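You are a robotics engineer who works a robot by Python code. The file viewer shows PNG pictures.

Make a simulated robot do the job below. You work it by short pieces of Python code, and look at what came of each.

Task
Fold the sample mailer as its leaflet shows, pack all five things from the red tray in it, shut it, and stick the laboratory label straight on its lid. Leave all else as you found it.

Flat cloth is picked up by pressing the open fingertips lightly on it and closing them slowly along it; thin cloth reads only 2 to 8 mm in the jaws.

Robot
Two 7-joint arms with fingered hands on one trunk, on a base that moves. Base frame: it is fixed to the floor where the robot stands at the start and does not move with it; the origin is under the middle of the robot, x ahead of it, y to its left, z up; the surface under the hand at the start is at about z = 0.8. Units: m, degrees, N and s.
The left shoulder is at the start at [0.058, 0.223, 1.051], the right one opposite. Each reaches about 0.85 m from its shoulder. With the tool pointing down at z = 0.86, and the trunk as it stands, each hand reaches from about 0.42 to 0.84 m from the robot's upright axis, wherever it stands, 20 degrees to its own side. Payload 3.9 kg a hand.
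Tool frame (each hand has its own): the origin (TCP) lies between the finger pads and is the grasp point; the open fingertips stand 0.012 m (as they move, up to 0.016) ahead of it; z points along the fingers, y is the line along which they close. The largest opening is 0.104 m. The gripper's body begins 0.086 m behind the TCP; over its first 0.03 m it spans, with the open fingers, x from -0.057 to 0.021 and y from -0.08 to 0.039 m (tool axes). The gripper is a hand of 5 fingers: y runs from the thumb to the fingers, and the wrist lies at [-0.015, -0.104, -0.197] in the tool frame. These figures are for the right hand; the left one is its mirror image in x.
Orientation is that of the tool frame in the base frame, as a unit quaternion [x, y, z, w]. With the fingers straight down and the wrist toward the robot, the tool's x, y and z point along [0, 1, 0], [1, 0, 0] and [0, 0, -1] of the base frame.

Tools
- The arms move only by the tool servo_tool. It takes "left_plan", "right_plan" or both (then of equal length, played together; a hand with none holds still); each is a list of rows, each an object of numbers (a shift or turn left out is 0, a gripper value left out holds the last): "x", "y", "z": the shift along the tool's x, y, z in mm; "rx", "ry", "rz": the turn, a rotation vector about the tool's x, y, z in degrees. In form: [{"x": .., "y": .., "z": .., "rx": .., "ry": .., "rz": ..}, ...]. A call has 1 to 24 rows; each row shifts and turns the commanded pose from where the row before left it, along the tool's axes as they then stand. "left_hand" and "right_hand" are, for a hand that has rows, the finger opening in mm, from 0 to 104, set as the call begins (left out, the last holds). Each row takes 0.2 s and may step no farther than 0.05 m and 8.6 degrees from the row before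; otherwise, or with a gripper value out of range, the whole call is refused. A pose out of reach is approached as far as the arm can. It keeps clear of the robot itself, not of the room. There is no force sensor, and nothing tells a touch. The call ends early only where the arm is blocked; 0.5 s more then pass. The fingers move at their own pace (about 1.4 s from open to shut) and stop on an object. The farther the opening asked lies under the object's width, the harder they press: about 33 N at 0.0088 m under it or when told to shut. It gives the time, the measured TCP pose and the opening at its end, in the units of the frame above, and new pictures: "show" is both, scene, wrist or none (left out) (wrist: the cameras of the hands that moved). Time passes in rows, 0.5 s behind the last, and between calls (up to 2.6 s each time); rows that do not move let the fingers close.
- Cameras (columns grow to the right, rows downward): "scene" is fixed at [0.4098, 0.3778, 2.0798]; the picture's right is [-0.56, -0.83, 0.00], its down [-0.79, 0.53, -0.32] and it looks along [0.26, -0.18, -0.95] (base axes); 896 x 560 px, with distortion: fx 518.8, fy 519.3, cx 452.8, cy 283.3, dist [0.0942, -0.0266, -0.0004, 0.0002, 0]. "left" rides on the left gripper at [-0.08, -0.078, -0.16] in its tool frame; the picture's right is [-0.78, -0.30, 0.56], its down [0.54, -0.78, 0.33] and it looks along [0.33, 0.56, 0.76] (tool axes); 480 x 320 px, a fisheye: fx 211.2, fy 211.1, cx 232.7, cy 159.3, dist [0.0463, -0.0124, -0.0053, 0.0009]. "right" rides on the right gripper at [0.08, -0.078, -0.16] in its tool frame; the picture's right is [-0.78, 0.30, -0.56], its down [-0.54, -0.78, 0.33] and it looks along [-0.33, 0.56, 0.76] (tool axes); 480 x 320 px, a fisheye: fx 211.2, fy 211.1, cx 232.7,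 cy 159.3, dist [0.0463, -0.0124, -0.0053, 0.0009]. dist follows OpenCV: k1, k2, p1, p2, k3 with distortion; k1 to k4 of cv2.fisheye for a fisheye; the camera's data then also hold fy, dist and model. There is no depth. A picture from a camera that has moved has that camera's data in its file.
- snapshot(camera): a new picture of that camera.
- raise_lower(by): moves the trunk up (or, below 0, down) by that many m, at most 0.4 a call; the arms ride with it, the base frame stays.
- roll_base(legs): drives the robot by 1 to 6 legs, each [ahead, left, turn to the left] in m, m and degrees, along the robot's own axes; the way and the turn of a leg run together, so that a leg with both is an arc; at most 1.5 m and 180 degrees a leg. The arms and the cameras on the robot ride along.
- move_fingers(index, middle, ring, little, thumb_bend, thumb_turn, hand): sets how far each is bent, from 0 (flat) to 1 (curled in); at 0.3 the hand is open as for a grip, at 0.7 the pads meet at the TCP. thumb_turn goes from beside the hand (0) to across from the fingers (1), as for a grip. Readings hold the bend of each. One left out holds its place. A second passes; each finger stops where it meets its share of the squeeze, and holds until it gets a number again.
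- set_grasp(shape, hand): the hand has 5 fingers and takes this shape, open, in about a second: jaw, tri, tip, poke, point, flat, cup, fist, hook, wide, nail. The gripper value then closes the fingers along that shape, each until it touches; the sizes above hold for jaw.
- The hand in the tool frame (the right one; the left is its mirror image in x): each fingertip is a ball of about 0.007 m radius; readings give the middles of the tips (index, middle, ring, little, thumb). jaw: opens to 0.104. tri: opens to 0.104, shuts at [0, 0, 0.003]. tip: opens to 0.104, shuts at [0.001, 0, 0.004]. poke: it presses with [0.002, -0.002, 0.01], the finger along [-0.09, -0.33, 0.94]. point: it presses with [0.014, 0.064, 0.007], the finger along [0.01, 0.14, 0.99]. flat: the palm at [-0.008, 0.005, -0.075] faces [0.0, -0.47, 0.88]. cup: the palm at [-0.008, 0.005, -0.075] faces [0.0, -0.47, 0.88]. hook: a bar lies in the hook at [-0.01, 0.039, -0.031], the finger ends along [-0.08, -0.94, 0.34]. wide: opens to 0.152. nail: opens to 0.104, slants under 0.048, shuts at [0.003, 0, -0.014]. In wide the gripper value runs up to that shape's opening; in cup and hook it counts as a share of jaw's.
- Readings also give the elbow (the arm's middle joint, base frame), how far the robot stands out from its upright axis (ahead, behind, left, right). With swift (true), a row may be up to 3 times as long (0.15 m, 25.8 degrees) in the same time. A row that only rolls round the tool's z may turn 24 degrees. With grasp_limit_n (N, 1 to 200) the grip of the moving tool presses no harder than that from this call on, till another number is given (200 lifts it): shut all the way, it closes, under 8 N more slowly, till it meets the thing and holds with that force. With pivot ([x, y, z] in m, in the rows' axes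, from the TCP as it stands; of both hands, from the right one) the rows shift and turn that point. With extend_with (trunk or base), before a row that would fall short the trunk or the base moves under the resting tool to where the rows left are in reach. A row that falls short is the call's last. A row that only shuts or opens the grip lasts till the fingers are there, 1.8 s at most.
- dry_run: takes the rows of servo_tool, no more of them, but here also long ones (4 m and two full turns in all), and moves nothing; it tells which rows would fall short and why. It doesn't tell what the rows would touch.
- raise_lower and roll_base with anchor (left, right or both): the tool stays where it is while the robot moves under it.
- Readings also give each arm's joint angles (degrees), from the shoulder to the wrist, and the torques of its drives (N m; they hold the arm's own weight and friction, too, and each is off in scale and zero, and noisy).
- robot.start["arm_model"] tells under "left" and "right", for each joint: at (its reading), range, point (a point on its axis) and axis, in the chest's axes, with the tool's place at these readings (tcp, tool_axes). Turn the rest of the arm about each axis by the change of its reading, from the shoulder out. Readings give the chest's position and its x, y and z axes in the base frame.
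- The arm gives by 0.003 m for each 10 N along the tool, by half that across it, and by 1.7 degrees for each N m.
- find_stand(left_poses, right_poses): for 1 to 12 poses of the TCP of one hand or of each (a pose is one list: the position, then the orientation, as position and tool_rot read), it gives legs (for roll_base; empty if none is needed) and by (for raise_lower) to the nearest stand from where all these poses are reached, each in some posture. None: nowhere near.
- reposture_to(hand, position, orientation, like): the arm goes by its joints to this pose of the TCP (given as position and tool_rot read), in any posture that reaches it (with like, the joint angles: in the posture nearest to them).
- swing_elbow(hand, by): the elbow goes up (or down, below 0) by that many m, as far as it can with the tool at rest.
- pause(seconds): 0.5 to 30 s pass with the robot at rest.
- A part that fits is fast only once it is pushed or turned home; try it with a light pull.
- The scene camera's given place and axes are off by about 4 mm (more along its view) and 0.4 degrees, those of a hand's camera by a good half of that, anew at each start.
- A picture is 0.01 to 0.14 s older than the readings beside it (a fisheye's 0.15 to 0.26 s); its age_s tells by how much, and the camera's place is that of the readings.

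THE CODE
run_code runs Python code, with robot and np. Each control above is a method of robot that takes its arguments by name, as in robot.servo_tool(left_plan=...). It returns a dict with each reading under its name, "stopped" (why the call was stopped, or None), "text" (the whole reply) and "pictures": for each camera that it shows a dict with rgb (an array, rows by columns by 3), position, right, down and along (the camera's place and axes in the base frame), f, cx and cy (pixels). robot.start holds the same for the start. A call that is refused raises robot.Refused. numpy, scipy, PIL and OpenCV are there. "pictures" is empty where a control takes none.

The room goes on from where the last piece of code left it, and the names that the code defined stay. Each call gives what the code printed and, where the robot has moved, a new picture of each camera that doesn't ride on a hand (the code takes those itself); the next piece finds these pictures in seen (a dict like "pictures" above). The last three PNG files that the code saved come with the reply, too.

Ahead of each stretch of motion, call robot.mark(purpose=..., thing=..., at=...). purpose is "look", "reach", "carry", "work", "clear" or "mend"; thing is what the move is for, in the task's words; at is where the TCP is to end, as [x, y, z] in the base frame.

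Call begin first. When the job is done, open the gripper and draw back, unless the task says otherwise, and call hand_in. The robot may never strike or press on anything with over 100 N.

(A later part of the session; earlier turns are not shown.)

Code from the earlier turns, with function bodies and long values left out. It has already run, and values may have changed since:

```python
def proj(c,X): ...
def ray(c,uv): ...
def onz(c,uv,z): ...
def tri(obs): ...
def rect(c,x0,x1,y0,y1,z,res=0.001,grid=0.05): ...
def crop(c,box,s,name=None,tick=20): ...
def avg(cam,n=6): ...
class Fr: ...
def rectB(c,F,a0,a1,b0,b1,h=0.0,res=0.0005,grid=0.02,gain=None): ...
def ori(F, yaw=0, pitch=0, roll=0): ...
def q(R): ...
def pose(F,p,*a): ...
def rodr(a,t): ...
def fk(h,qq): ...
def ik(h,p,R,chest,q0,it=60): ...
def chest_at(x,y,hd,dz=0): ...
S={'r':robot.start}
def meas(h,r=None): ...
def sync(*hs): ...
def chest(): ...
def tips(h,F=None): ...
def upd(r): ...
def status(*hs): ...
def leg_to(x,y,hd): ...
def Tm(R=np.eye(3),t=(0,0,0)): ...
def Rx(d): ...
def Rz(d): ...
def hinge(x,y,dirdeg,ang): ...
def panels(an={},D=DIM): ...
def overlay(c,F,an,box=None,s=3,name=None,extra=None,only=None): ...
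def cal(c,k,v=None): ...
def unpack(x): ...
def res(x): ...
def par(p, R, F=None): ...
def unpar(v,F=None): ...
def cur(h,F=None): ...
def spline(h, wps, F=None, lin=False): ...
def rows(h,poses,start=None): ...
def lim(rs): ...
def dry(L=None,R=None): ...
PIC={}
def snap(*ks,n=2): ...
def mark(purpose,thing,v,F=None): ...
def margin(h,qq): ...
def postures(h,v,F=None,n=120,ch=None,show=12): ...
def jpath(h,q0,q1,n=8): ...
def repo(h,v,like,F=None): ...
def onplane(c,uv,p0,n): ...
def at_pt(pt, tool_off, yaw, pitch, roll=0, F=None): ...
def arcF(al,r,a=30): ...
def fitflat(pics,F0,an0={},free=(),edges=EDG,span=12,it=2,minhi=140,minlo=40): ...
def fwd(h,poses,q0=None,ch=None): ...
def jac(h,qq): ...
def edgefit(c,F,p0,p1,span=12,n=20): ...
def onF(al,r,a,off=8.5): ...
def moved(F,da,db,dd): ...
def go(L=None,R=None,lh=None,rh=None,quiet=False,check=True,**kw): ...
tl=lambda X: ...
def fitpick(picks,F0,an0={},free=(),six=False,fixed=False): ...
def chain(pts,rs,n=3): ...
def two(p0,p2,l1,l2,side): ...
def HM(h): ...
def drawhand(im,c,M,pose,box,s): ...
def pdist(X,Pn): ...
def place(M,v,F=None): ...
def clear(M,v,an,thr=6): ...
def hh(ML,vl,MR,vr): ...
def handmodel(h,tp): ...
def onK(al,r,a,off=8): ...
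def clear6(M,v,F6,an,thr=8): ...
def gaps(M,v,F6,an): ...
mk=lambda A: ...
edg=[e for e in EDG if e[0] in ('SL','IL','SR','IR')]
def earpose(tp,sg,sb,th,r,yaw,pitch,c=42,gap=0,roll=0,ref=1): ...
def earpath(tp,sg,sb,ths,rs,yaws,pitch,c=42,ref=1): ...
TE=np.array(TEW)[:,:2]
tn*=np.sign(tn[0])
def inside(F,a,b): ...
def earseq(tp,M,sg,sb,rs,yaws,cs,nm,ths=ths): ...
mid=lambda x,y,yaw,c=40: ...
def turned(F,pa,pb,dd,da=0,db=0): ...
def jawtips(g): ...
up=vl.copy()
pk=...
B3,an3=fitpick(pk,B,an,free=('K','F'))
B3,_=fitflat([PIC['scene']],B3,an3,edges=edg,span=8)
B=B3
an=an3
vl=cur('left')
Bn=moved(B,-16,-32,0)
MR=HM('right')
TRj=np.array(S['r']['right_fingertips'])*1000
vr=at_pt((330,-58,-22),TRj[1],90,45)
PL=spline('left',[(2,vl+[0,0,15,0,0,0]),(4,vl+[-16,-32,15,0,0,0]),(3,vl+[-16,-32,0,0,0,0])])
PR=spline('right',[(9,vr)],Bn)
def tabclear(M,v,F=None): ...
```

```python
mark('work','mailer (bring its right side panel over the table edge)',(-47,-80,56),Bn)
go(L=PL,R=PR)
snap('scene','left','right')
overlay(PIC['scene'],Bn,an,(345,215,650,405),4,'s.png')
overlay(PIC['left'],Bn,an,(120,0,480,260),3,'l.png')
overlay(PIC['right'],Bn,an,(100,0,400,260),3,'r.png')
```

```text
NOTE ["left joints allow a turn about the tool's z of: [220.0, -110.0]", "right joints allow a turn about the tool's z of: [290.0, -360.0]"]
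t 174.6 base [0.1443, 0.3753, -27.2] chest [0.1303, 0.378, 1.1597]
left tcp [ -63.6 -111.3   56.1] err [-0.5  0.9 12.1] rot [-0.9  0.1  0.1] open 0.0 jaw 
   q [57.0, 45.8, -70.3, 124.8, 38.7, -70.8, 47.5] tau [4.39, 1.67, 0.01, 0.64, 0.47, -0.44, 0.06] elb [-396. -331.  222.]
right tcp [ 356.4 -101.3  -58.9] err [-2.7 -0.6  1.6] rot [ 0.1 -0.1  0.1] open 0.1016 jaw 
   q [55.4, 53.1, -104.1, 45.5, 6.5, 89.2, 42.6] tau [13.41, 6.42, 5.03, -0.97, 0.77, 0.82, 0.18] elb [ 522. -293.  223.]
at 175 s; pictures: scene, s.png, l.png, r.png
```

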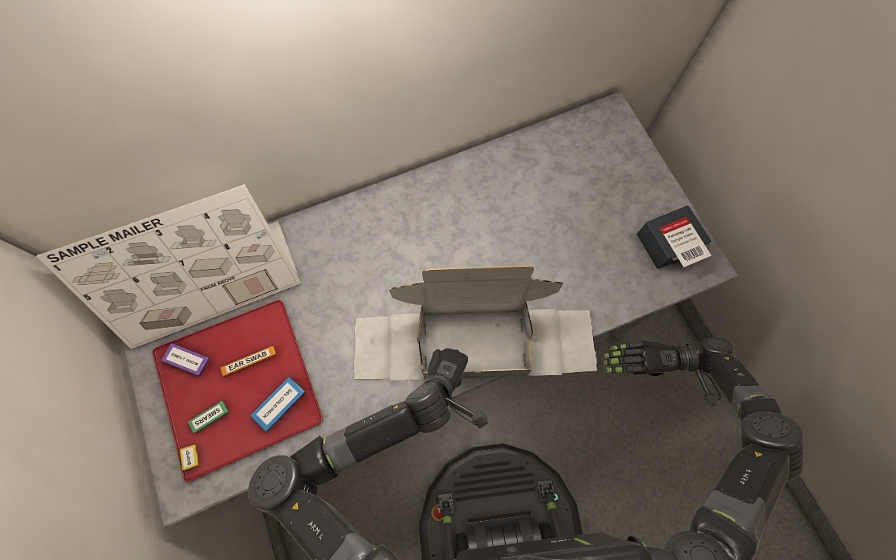

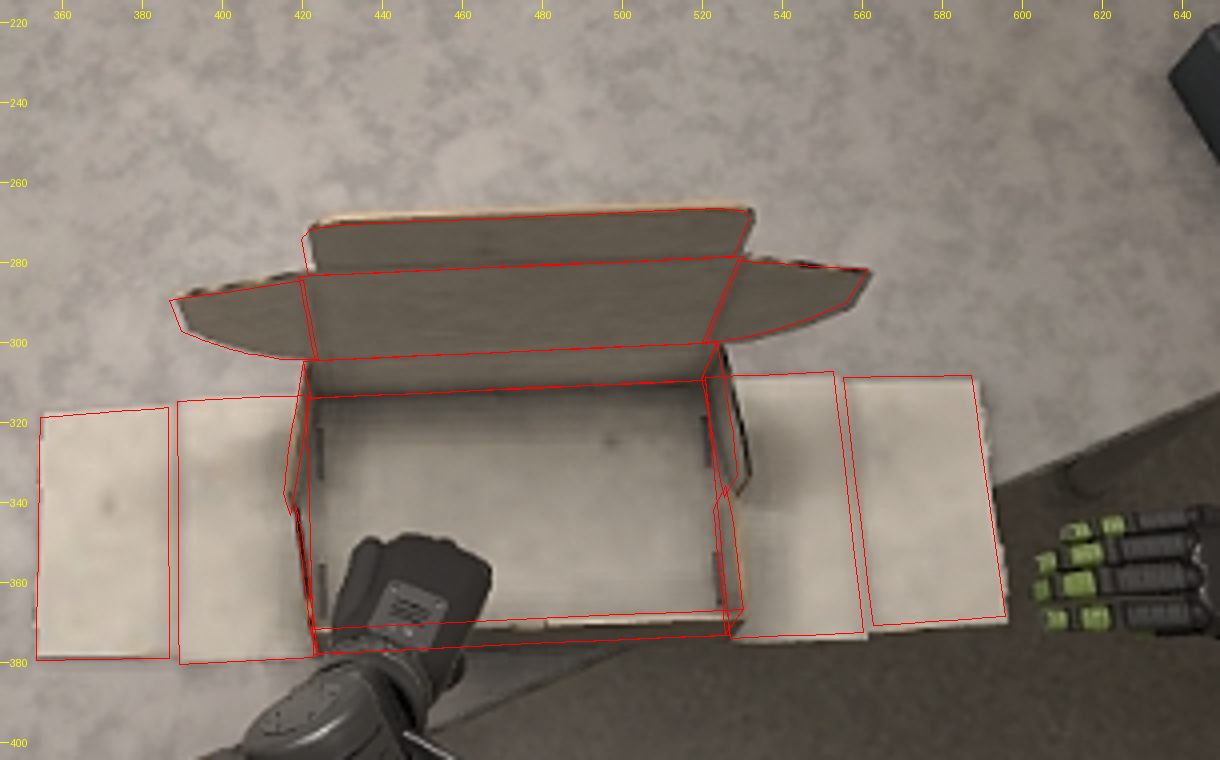

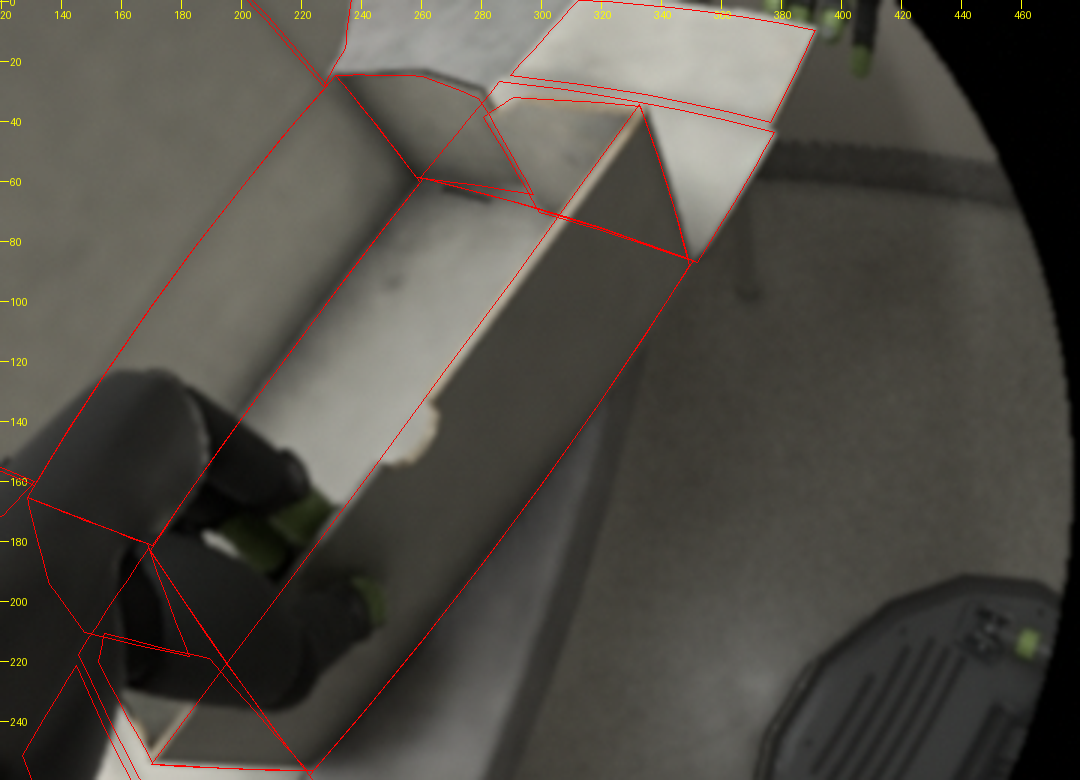

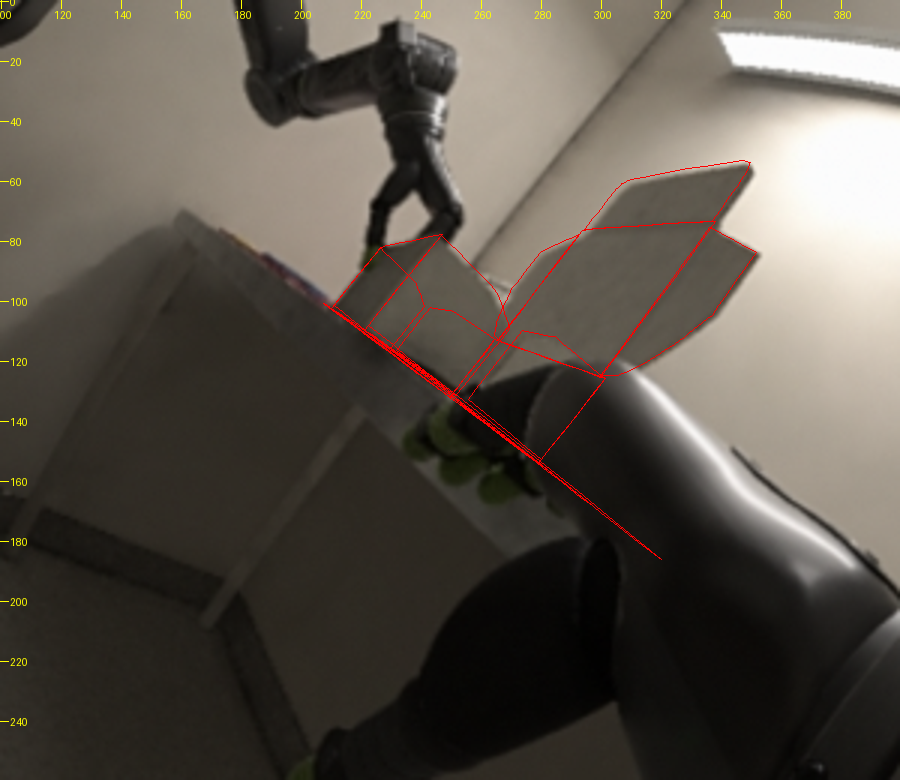

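```python
an.update(F=89.5,KR=81,FR=87)
B3,_=fitflat([PIC['scene']],Bn,an,edges=edg,span=8); B=B3
def ballon(sg,S_,I_,rho,b,off=8.2):
    nm='R' if sg>0 else 'L'; P_=panels({'S'+nm:S_,'I'+nm:I_})['I'+nm]; o=(P_[0]+P_[3])/2; t=np.radians(S_+I_)
    e=np.array([sg*np.cos(t),0,np.sin(t)]); n=np.array([sg*np.sin(t),0,-np.cos(t)]); return o+rho*e+off*n+[0,b,1.2]
def jt(h,g): return jawtips(g)*[1 if h=='right' else -1,1,1]
def rollpose(h,S_,I_,rho,b,g,pitch,off=8.2):
    sg=1 if h=='right' else -1; return at_pt(ballon(sg,S_,I_,rho,b,off),jt(h,g)[1],90*sg,pitch)
def show(h,seq):
    nm='R' if h=='right' else 'L'
    for (S_,I_,rho,b,g,pt) in seq:
        v=rollpose(h,S_,I_,rho,b,g,pt); M=handmodel(h,jt(h,g)); W=place(M,v)
        print((S_,I_,rho,g),np.round(v),'tip',W['f1'][-1,:3].round(),'th',W['th'][-1,:3].round(),tabclear(M,v),[c for c in clear(M,v,{**an,'S'+nm:S_,'I'+nm:I_},6) if c[1]!='table'])
seq1=[(2,2,50,-56,104,45),(10,10,50,-56,104,45),(20,17,50,-54,104,45),(32,21,50,-48,104,45),(45,22,50,-42,104,45),(58,22,50,-36,104,45),(71,22,50,-30,104,45),(82,22,50,-27,104,45),(90,24,50,-25,104,45),(91,40,50,-25,104,45)]
show('right',seq1)
u=lambda a,c:at_pt((a,-56,c),TRj[1],90,45)
wp=[(2,u(295,-30)),(2,u(270,-22))]+[(1,rollpose('right',*s)) for s in seq1]
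PR=spline('right',wp)
for r in PR[:5]: w=par(*r); print(w.round(),tabclear(MR,w),[c for c in clear(MR,w,{**an,'SR':.7},8) if c[1]!='table'])
fwd('right',PR); print(lim(rows('right',PR)))
```

```text
fit [34] shift [ 1.8 -0.6  0. ] deg -32.35 {} med 0.18
(2, 2, 50, 104) [311. -67. -39.  90.  45.   0.] tip [266. -56.  -0.] th [352. -67. -83.] (22, 'f3') [('f0', 'IR', -6), ('f1', 'IR', -7), ('f2', 'IR', -7), ('f3', 'IR', 1)]
(10, 10, 50, 104) [309. -67. -13.  90.  45.   0.] tip [264. -56.  26.] th [350. -67. -57.] (37, 'f2') [('f0', 'IR', -8), ('f1', 'IR', -6), ('f2', 'IR', -8), ('f3', 'IR', -7)]
(20, 17, 50, 104) [300. -65.  17.  90.  45.   0.] tip [255. -54.  56.] th [340. -65. -27.] (58, 'f2') [('f0', 'IR', -6), ('f1', 'IR', -8), ('f2', 'IR', -8), ('f3', 'IR', -5)]
(32, 21, 50, 104) [283. -59.  45.  90.  45.   0.] tip [239. -48.  84.] th [324. -59.   1.] (64, 'th') [('f0', 'IR', -1), ('f1', 'IR', -7), ('f2', 'IR', -3), ('f3', 'IR', 2)]
(45, 22, 50, 104) [261. -53.  68.  90.  45.   0.] tip [216. -42. 107.] th [302. -53.  24.] (55, 'th') [('f0', 'IR', 0), ('f1', 'IR', -2), ('f2', 'IR', 0)]
(58, 22, 50, 104) [235. -47.  85.  90.  45.   0.] tip [190. -36. 124.] th [276. -47.  41.] (52, 'th') [('f0', 'IR', 0), ('f1', 'IR', 0), ('f2', 'IR', 1)]
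(71, 22, 50, 104) [206. -41.  96.  90.  45.   0.] tip [161. -30. 135.] th [246. -41.  52.] (51, 'th') [('f0', 'IR', 0), ('f1', 'IR', 0), ('f2', 'IR', 3)]
(82, 22, 50, 104) [180. -38. 100.  90.  45.   0.] tip [135. -27. 139.] th [220. -38.  56.] (50, 'th') [('f0', 'IR', 0), ('f1', 'IR', 0), ('f2', 'IR', 3)]
(90, 24, 50, 104) [158. -36.  99.  90.  45.   0.] tip [114. -25. 138.] th [199. -36.  55.] (48, 'th') [('f0', 'IR', 1), ('f1', 'IR', 1), ('f2', 'IR', 4)]
(91, 40, 50, 104) [142. -36.  93.  90.  45.   0.] tip [ 98. -25. 132.] th [183. -36.  49.] (41, 'th') [('f0', 'IR', 1), ('f1', 'IR', 1), ('f2', 'IR', 5)]
[356. -66. -67.  90.  45.   0.] (32, 'f3') []
[340. -67. -69.  90.  45.   0.] (28, 'f3') [('f1', 'IR', 5), ('f2', 'IR', 8)]
[325. -67. -66.  90.  45.   0.] (22, 'f3') [('f0', 'IR', 2), ('f1', 'IR', -4), ('f2', 'IR', -3), ('f3', 'IR', 5)]
[315. -67. -61.  90.  45.   0.] (19, 'f3') [('f0', 'IR', -9), ('f1', 'IR', -8), ('f2', 'IR', -8), ('f3', 'IR', -4)]
[311. -67. -39.  90.  45.   0.] (21, 'f3') [('f0', 'IR', -6), ('f1', 'IR', -6), ('f2', 'IR', -6), ('f3', 'IR', 5)]
[(0, 28), (0, 32), (0, 35), (0, 37), (0, 40), (0, 43), (0, 43), (0, 43), (0, 44), (0, 44), (0, 44), (0, 45), (0, 45), (0, 45)] [  75.   54. -102.   91.    3.   45.   62.] elb [ 539. -223.  291.]
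(np.float64(33.1), np.float64(0.4))
at 175 s; pictures: none, as the robot has not moved
```

```python
seq1=[(2,2,50,-56,104,56),(10,10,50,-56,104,55),(20,17,50,-54,104,52),(32,21,50,-48,104,48),(45,22,50,-42,104,45),(58,22,50,-36,104,45),(70,22,50,-30,104,45),(80,22,50,-27,104,45),(88,23,50,-25,104,45),(91,32,50,-25,104,45),(91,42,50,-25,104,45)]
u=lambda a,c,p:at_pt((a,-56,c),TRj[1],90,p)
wp=[(2,u(298,-27,52)),(2,u(271,-20,56))]+[(1,rollpose('right',*s)) for s in seq1]
PR=spline('right',wp)
for r in PR[:9]: w=par(*r); print(w.round(),tabclear(MR,w),[c for c in clear(MR,w,{**an,'SR':.7},8) if c[1]!='table'])
fwd('right',PR); print(lim(rows('right',PR)))
mark('work','right side wall of the mailer',wp[-1][1])
go(R=PR)
snap('scene','left','right'); an.update(SR=91,IR=42,KR=90,FR=90)
overlay(PIC['scene'],B,an,(345,235,650,405),4,'s.png')
overlay(PIC['left'],B,an,(160,0,440,200),4,'l.png')
overlay(PIC['right'],B,an,(100,0,400,280),3,'r.png')
print(tips('right').round())
```

```text
[355. -66. -68.  90.  49.   0.] (34, 'f3') []
[338. -67. -71.  90.  52.   0.] (29, 'f3') [('f1', 'IR', 7)]
[321. -67. -70.  90.  55.   0.] (24, 'f3') [('f0', 'IR', 4), ('f1', 'IR', -3), ('f2', 'IR', 0), ('f3', 'IR', 7)]
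[308. -67. -66.  90.  56.   0.] (20, 'f3') [('f0', 'IR', -3), ('f1', 'IR', -9), ('f2', 'IR', -8), ('f3', 'IR', 0)]
[303. -67. -47.  90.  56.   0.] (21, 'f3') [('f0', 'IR', -6), ('f1', 'IR', -6), ('f2', 'IR', -7), ('f3', 'IR', 1)]
[301. -67. -20.  90.  55.   0.] (38, 'f2') []
[295. -65.  12.  90.  52.   0.] (59, 'f2') []
[281. -59.  43.  90.  48.   0.] (62, 'th') []
[261. -53.  68.  90.  45.   0.] (55, 'th') []
[(0, 22), (0, 21), (0, 21), (0, 22), (0, 26), (0, 31), (0, 39), (0, 44), (0, 44), (0, 44), (0, 45), (0, 45), (0, 45), (0, 45), (0, 45)] [  75.   54. -102.   91.    3.   45.   62.] elb [ 538. -222.  290.]
(np.float64(34.3), np.float64(4.0))
NOTE ["right joints allow a turn about the tool's z of: [200.0, -360.0]"]
t 178.0 base [0.1443, 0.3752, -27.2] chest [0.1296, 0.3778, 1.1606]
right tcp [140.9 -36.1  93.9] err [ 0.1 -0.1  1.9] rot [-0.   0.1  0. ] open 0.1008 jaw 
   q [74.5, 53.6, -100.5, 91.7, 2.0, 44.3, 62.8] tau [13.86, 0.36, 7.94, 1.44, 0.71, 0.47, 0.11] elb [ 538. -221.  290.]
[[ 98. -43. 132.]
 [ 97. -26. 134.]
 [ 99.  -9. 136.]
 [113.   7. 148.]
 [181. -35.  51.]]
at 178 s; pictures: scene, s.png, l.png, r.png
```

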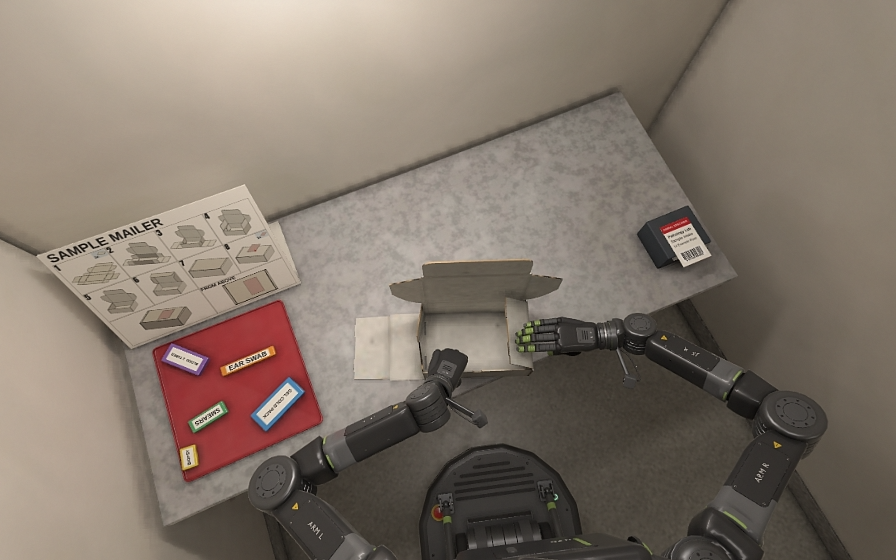

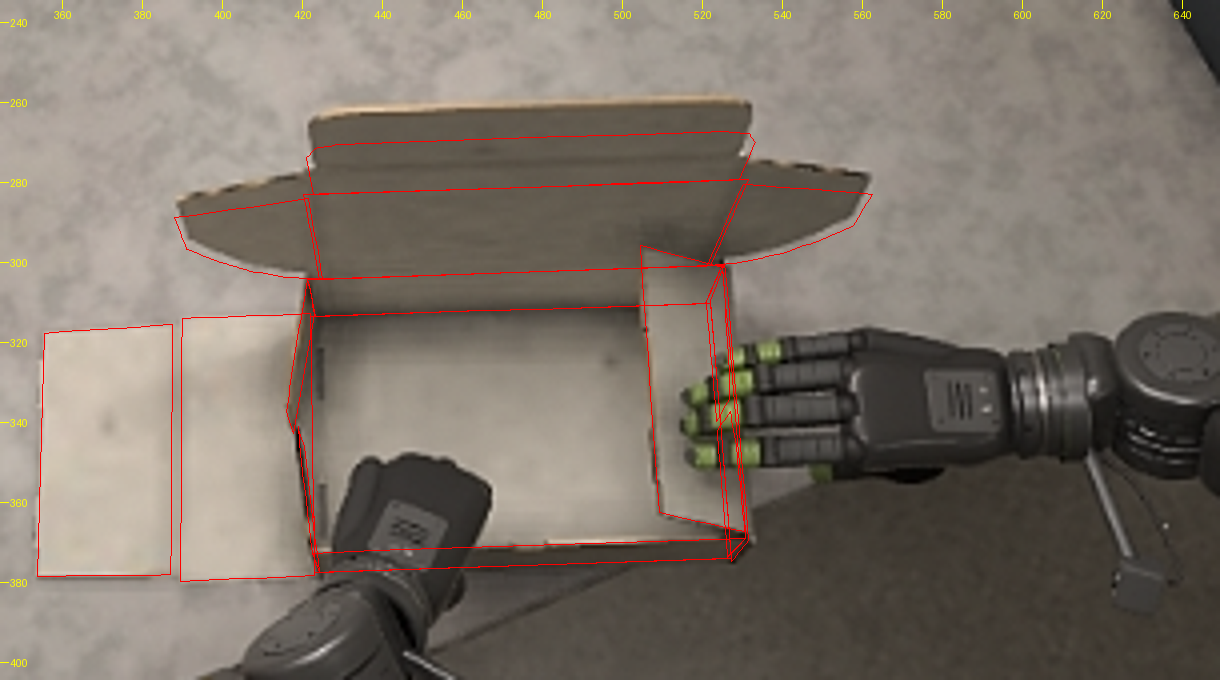

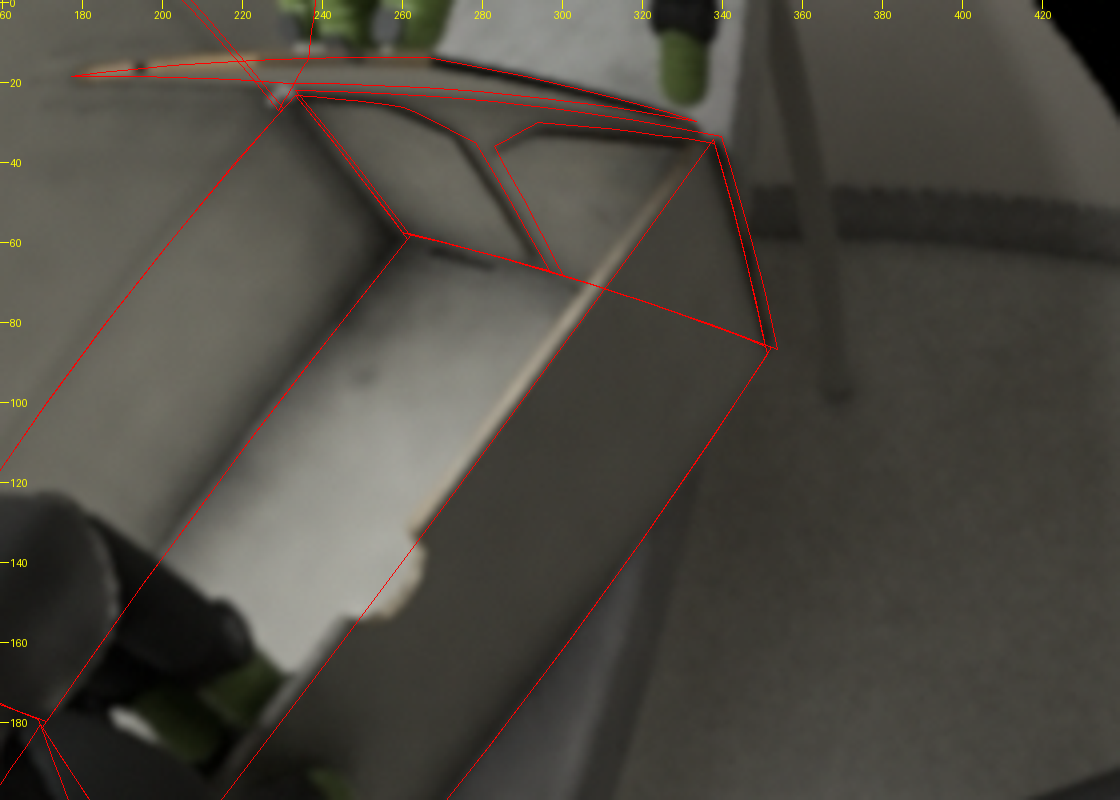

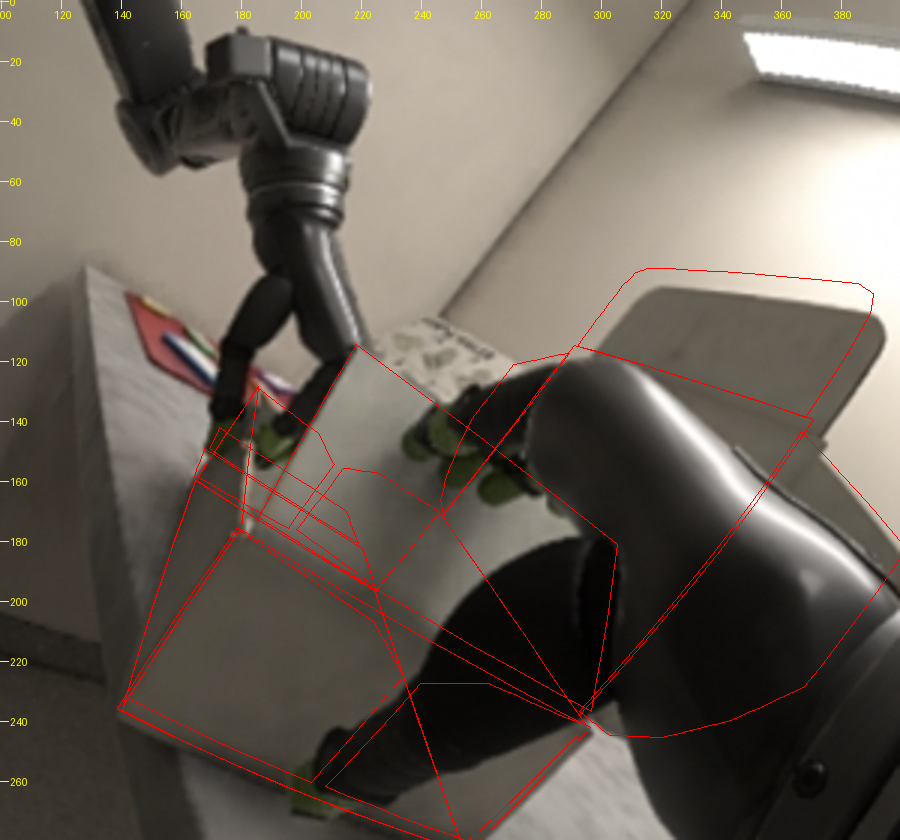

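```python
an['K']=86.5
def fitrho(h,I_,b,g,pt,xt=138.5,S_=90.5):
    best=None
    for rho in np.arange(25,76,.5):
        v=rollpose(h,S_,I_,rho,b,g,pt); x=abs((np.array(v[:3])+B.R.T@ori(B,*v[3:6])@jt(h,g)[4])[0])
        if x>=xt: best=rho
    return best
for g in (50,56,62):
    print(g,[(I_,pt,fitrho('right',I_,-25,g,pt)) for I_,pt in [(55,43),(68,40),(82,37),(96,33),(110,28),(122,23),(132,19),(140,15)]])
seq2=[(90.5,I_,min(48,fitrho('right',I_,-25,56,pt)) if I_<100 else fitrho('right',I_,-25,56,pt),-25,56,pt) for I_,pt in [(48,44),(56,43),(68,40),(82,37),(96,33),(110,28),(122,23),(131,19)]]
show('right',seq2)
PR=[unpar(rollpose('right',*s)) for s in seq2]
ML=HM('left'); vl=cur('left')
print([hh(ML,vl,handmodel('right',jt('right',56)),par(*p)) for p in PR[-4:]])
qq=fwd('right',PR+[unpar((120,-36,38,90,3,0))]); dry(R=PR+[unpar((120,-36,38,90,3,0))])
```

```text
50 [(55, 43, np.float64(47.5)), (68, 40, np.float64(42.0)), (82, 37, np.float64(39.0)), (96, 33, np.float64(38.5)), (110, 28, np.float64(41.5)), (122, 23, np.float64(46.5)), (132, 19, np.float64(53.5)), (140, 15, np.float64(62.5))]
56 [(55, 43, np.float64(52.5)), (68, 40, np.float64(47.0)), (82, 37, np.float64(43.5)), (96, 33, np.float64(44.0)), (110, 28, np.float64(47.0)), (122, 23, np.float64(53.0)), (132, 19, np.float64(61.5)), (140, 15, np.float64(71.5))]
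62 [(55, 43, np.float64(58.0)), (68, 40, np.float64(51.5)), (82, 37, np.float64(48.5)), (96, 33, np.float64(49.0)), (110, 28, np.float64(53.0)), (122, 23, np.float64(59.5)), (132, 19, np.float64(69.0)), (140, 15, np.float64(75.5))]
(90.5, 48, 48, 56) [122. -36. 105.  90.  44.   0.] tip [ 94. -25. 127.] th [146. -36.  78.] (71, 'th') [('f0', 'IR', 1), ('f1', 'IR', 1), ('f2', 'IR', 5)]
(90.5, 56, 48, 56) [117. -36. 101.  90.  43.   0.] tip [ 89. -25. 122.] th [142. -36.  74.] (67, 'th') [('f0', 'IR', 1), ('f1', 'IR', 1), ('f2', 'IR', 5), ('th', 'SR', 6)]
(90.5, 68, np.float64(47.0), 56) [113. -36.  94.  90.  40.   0.] tip [ 83. -25. 113.] th [139. -36.  69.] (61, 'th') [('f0', 'IR', 1), ('f1', 'IR', 1), ('f2', 'IR', 5), ('th', 'FR', 5), ('th', 'SR', 2)]
(90.5, 82, np.float64(43.5), 56) [112. -36.  84.  90.  37.   0.] tip [ 81. -25. 101.] th [139. -36.  60.] (52, 'th') [('f0', 'IR', 1), ('f1', 'IR', 1), ('f2', 'IR', 5), ('th', 'FR', 5), ('th', 'SR', 3)]
(90.5, 96, np.float64(44.0), 56) [110. -36.  75.  90.  33.   0.] tip [ 78. -25.  90.] th [139. -36.  53.] (45, 'th') [('f0', 'IR', 1), ('f1', 'IR', 1), ('f2', 'IR', 5), ('th', 'FR', 5), ('th', 'SR', 2)]
(90.5, 110, np.float64(47.0), 56) [108. -36.  65.  90.  28.   0.] tip [ 75. -25.  78.] th [139. -36.  46.] (38, 'th') [('f0', 'IR', 1), ('f1', 'IR', 1), ('f2', 'IR', 5), ('th', 'FR', 5), ('th', 'SR', 3)]
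(90.5, 122, np.float64(53.0), 56) [107. -36.  55.  90.  23.   0.] tip [ 73. -25.  64.] th [139. -36.  38.] (30, 'th') [('f0', 'IR', 1), ('f1', 'IR', 1), ('f2', 'IR', 4), ('th', 'FR', 5), ('th', 'SR', 2)]
(90.5, 131, np.float64(60.5), 56) [105. -36.  44.  90.  19.   0.] tip [ 71. -25.  52.] th [139. -36.  30.] (22, 'th') [('f0', 'IR', 1), ('f1', 'IR', 1), ('f2', 'IR', 4), ('th', 'FR', 5), ('th', 'SR', 2)]
[(90, 'f0', 'f1'), (84, 'f0', 'f1'), (78, 'f0', 'f1'), (75, 'f0', 'f1')]
[(0, 46), (0, 45), (0, 43), (0, 41), (0, 37), (0, 32), (0, 27), (0, 23), (0, 7)] [ 110.   29. -140.   97.  -18.   21.  101.] elb [ 425. -146.  429.]
right 9 (np.float64(22.7), np.float64(16.0))
   every row is in reach
right fingertips at the last pose, as now bent (base frame): [[0.532, 0.155, 0.839], [0.547, 0.147, 0.84], [0.561, 0.139, 0.843], [0.572, 0.127, 0.861], [0.474, 0.053, 0.834]]
at 178 s; pictures: scene
```

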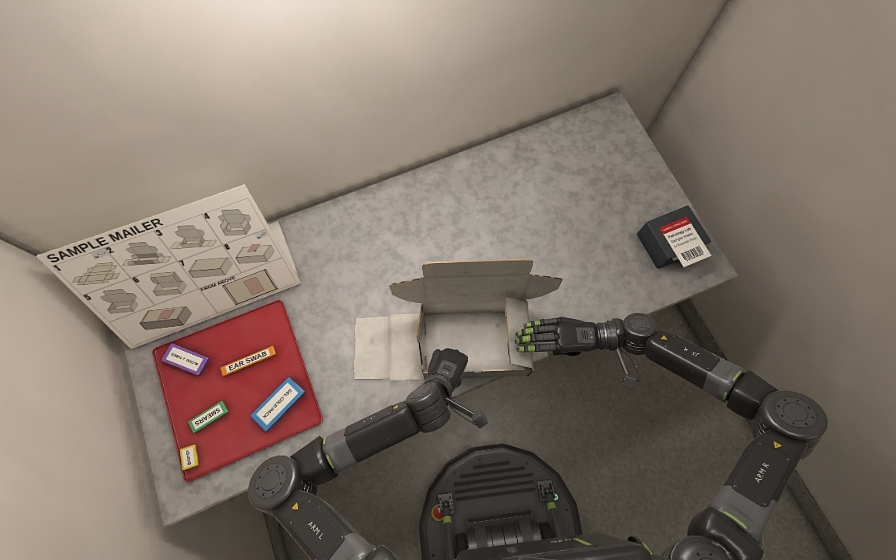

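```python
seq2=[(90.5,I_,min(48,fitrho('right',I_,-25,56,pt)) if I_<100 else fitrho('right',I_,-25,56,pt),-25,56,pt) for I_,pt in [(54,43),(68,40),(82,36),(94,31),(105,26),(115,21),(124,16),(131,12)]]
show('right',seq2)
PR=spline('right',[(4,rollpose('right',*seq2[0]))]+[(1,rollpose('right',*s)) for s in seq2[1:]])
PL=spline('left',[(3,cur('left')+[0,-2,0,0,0,0])])
mark('work','right inner side panel of the mailer',rollpose('right',*seq2[-1]))
go(L=PL,R=PR,rh=56)
snap('scene','left','right'); an.update(SR=90,IR=131)
overlay(PIC['scene'],B,an,(345,235,650,405),4,'s.png')
overlay(PIC['left'],B,an,(160,0,440,200),4,'l.png',only=['base','F','SR','IR'])
overlay(PIC['right'],B,an,(100,0,400,280),3,'r.png',only=['base','F','SR','IR'])
print(tips('right').round())
```

```text
(90.5, 54, 48, 56) [119. -36. 102.  90.  43.   0.] tip [ 90. -25. 123.] th [143. -36.  76.] (68, 'th') [('f0', 'IR', 1), ('f1', 'IR', 1), ('f2', 'IR', 5)]
(90.5, 68, np.float64(47.0), 56) [113. -36.  94.  90.  40.   0.] tip [ 83. -25. 113.] th [139. -36.  69.] (61, 'th') [('f0', 'IR', 1), ('f1', 'IR', 1), ('f2', 'IR', 5), ('th', 'FR', 5), ('th', 'SR', 2)]
(90.5, 82, np.float64(44.5), 56) [111. -36.  84.  90.  36.   0.] tip [ 80. -25. 102.] th [139. -36.  61.] (53, 'th') [('f0', 'IR', 1), ('f1', 'IR', 1), ('f2', 'IR', 5), ('th', 'FR', 5), ('th', 'SR', 2)]
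(90.5, 94, np.float64(45.0), 56) [109. -36.  77.  90.  31.   0.] tip [ 77. -25.  92.] th [139. -36.  57.] (49, 'th') [('f0', 'IR', 1), ('f1', 'IR', 1), ('f2', 'IR', 5), ('th', 'FR', 5), ('th', 'SR', 3)]
(90.5, 105, np.float64(48.0), 56) [107. -36.  70.  90.  26.   0.] tip [ 74. -25.  82.] th [139. -36.  52.] (44, 'th') [('f0', 'IR', 1), ('f1', 'IR', 1), ('f2', 'IR', 5), ('th', 'FR', 5), ('th', 'SR', 2)]
(90.5, 115, np.float64(52.0), 56) [106. -36.  63.  90.  21.   0.] tip [ 72. -25.  71.] th [139. -36.  47.] (40, 'th') [('f0', 'IR', 1), ('f1', 'IR', 1), ('f2', 'IR', 5), ('th', 'FR', 5), ('th', 'SR', 2)]
(90.5, 124, np.float64(57.5), 56) [105. -36.  54.  90.  16.   0.] tip [ 70. -25.  60.] th [139. -36.  42.] (34, 'th') [('f0', 'IR', 1), ('f1', 'IR', 1), ('f2', 'IR', 5), ('th', 'FR', 5), ('th', 'SR', 2)]
(90.5, 131, np.float64(63.5), 56) [104. -36.  46.  90.  12.   0.] tip [ 69. -25.  50.] th [139. -36.  36.] (29, 'th') [('f0', 'IR', 1), ('f1', 'IR', 1), ('f2', 'IR', 4), ('th', 'FR', 5), ('th', 'SR', 2)]
NOTE ["left joints allow a turn about the tool's z of: [220.0, -110.0]", "right joints allow a turn about the tool's z of: [210.0, -360.0]"]
t 180.7 base [0.1443, 0.3752, -27.2] chest [0.1301, 0.378, 1.1606]
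left tcp [-48.8 -79.8  55.9] err [-0.8  2.3 11.9] rot [-0.9  0.2  0.1] open 0.0 jaw 
   q [56.6, 45.9, -70.5, 124.9, 38.1, -70.6, 47.7] tau [3.52, 2.0, -0.8, 1.13, 0.82, -0.71, 0.02] elb [-375. -302.  223.]
right tcp [103.  -36.9  48.5] err [-0.9 -0.9  2.2] rot [0.1 0.1 0.1] open 0.0522 jaw 
   q [103.7, 34.6, -131.9, 97.3, -15.7, 21.9, 94.2] tau [15.69, -2.46, 6.95, -0.35, 0.29, -0.37, 0.18] elb [ 454. -151.  398.]
[[ 70. -43.  50.]
 [ 71. -25.  52.]
 [ 74.  -9.  54.]
 [ 75.   7.  67.]
 [137. -37.  38.]]
at 181 s; pictures: scene, s.png, l.png, r.png
```

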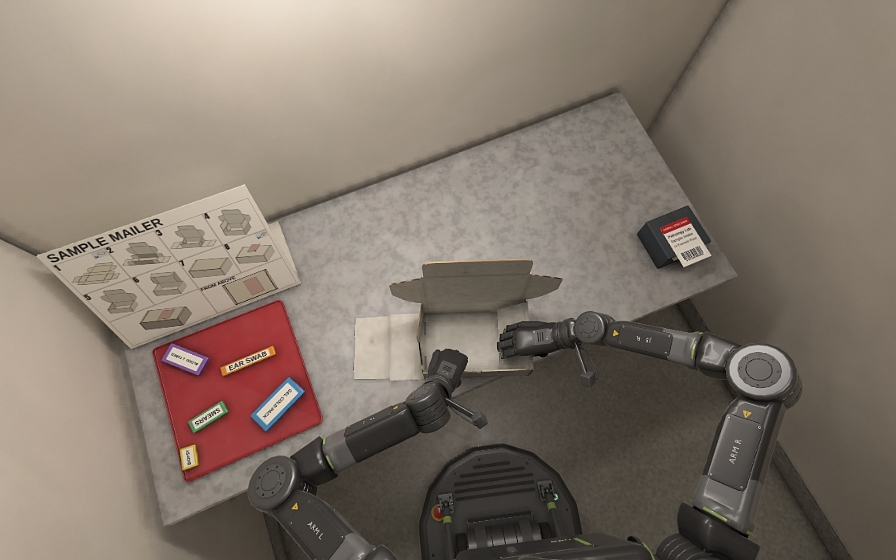

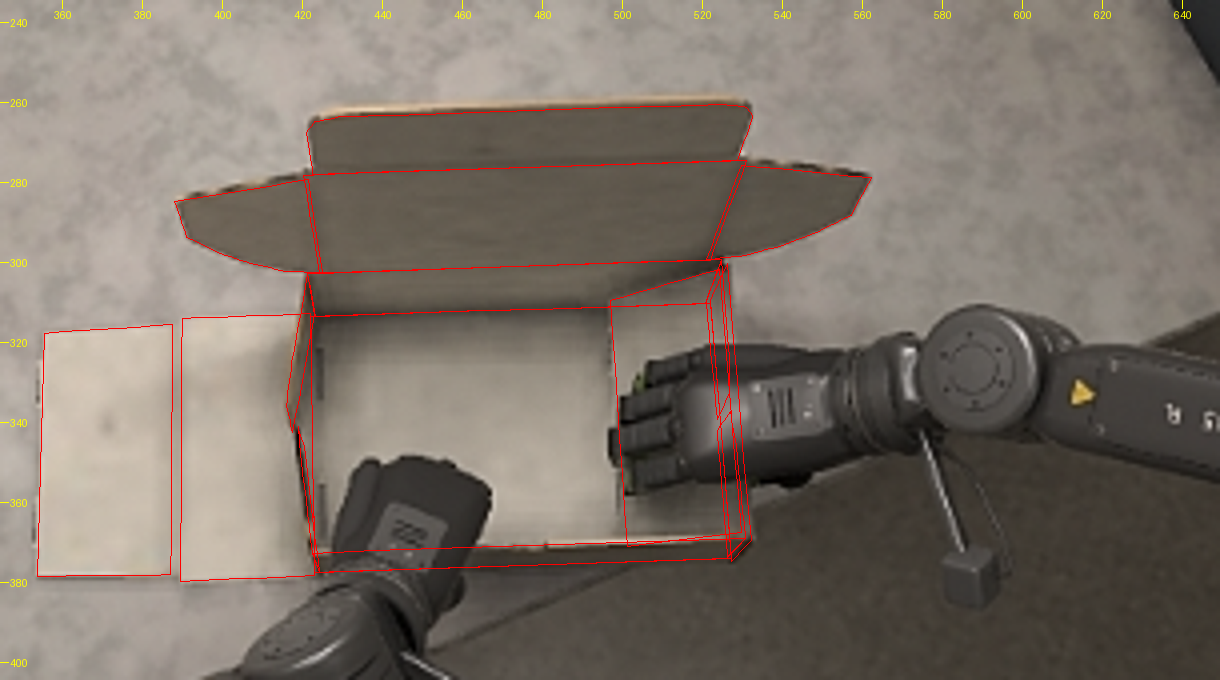

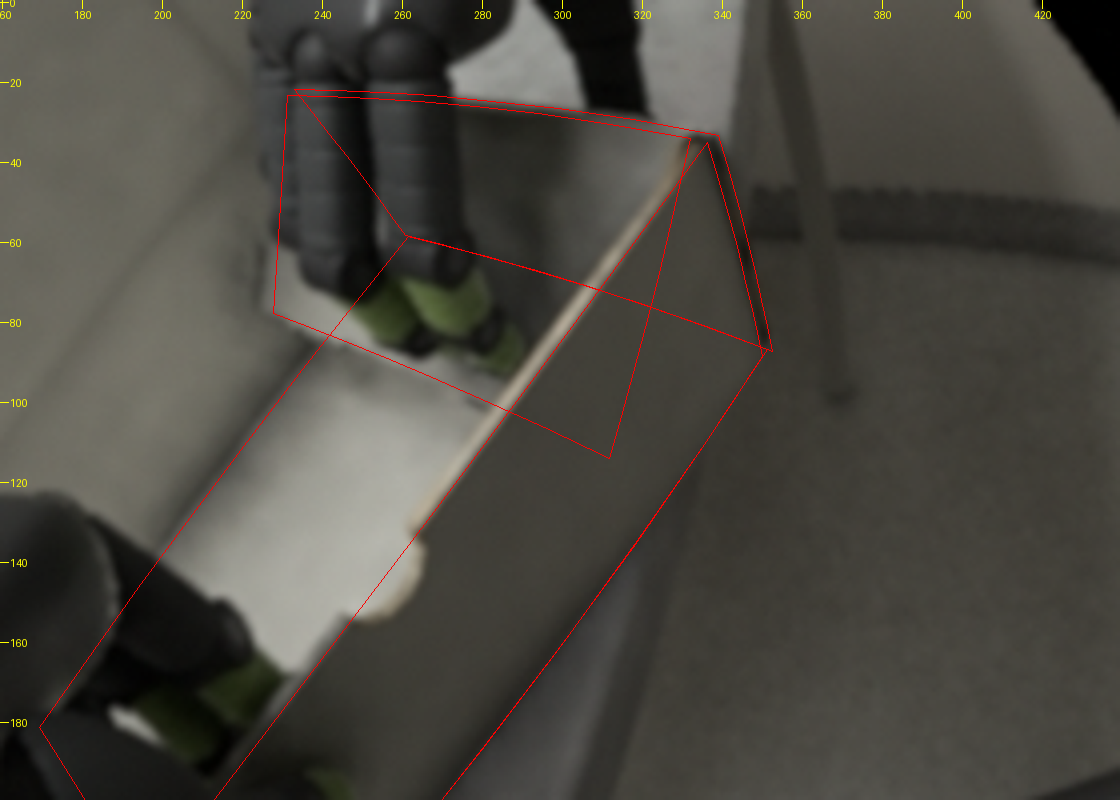

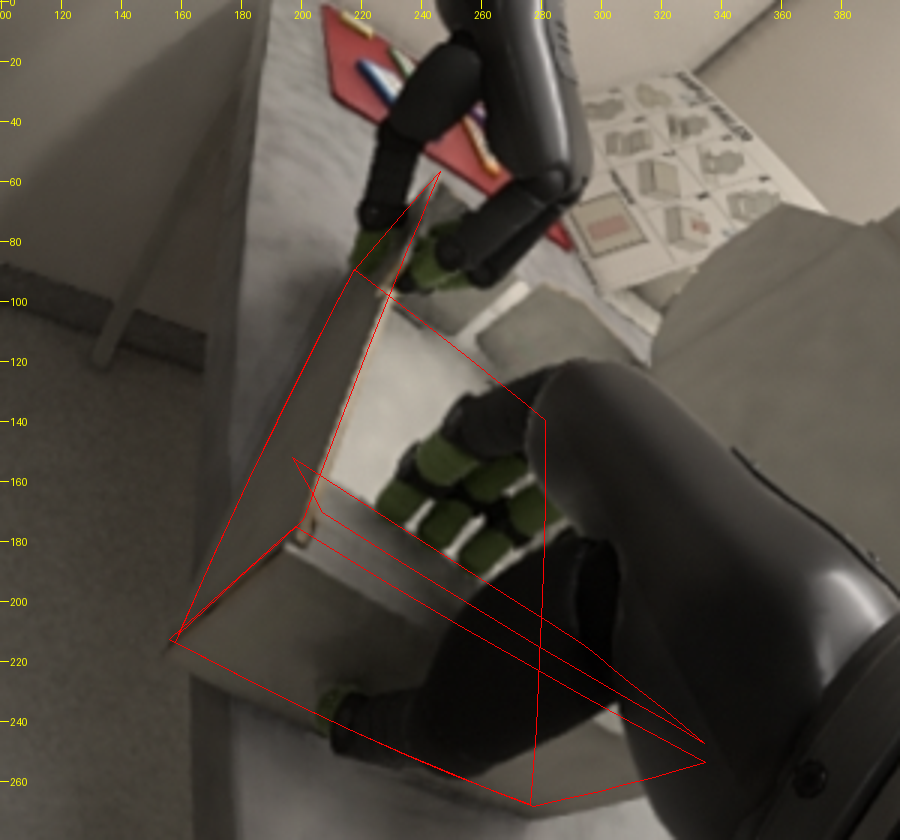

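```python
PR=spline('right',[(1,(117,-36,42,90,8,0)),(1,(124,-35,37,90,4,0)),(1,(125.5,-34,33,90,1,0)),(4,(125.5,-34,32,90,0,0))],lin=True)
mark('work','right inner side panel of the mailer',(125.5,-34,32))
go(R=PR,rh=0,grasp_limit_n=16)
snap('scene','left','right'); an.update(SR=90,IR=180)
overlay(PIC['scene'],B,an,(345,235,650,405),4,'s.png')
crop(PIC['left'],(200,0,400,140),6,'l.png')
overlay(PIC['right'],B,an,(100,0,400,280),3,'r.png',only=['base','F','SR','IR'])
print(tips('right').round(1))
```

```text
NOTE ["right joints allow a turn about the tool's z of: [10.0, -330.0]"]
t 182.8 base [0.1443, 0.3751, -27.2] chest [0.1312, 0.3782, 1.1606]
right tcp [125.8 -34.5  33.1] err [ 0.3 -0.5  1.1] rot [ 0.5  0.1 -0. ] open 0.0193 jaw 
   q [111.9, 25.6, -143.5, 97.1, -17.2, 20.6, 102.3] tau [16.82, -2.27, 7.99, -1.47, 0.59, -0.46, 0.23] elb [ 411. -143.  442.]
[[113.  -41.   29.9]
 [111.7 -23.4  30.8]
 [104.   -7.6  33.2]
 [113.6   8.9  43.9]
 [138.3 -35.7  32.8]]
at 183 s; pictures: scene, s.png, l.png, r.png
```

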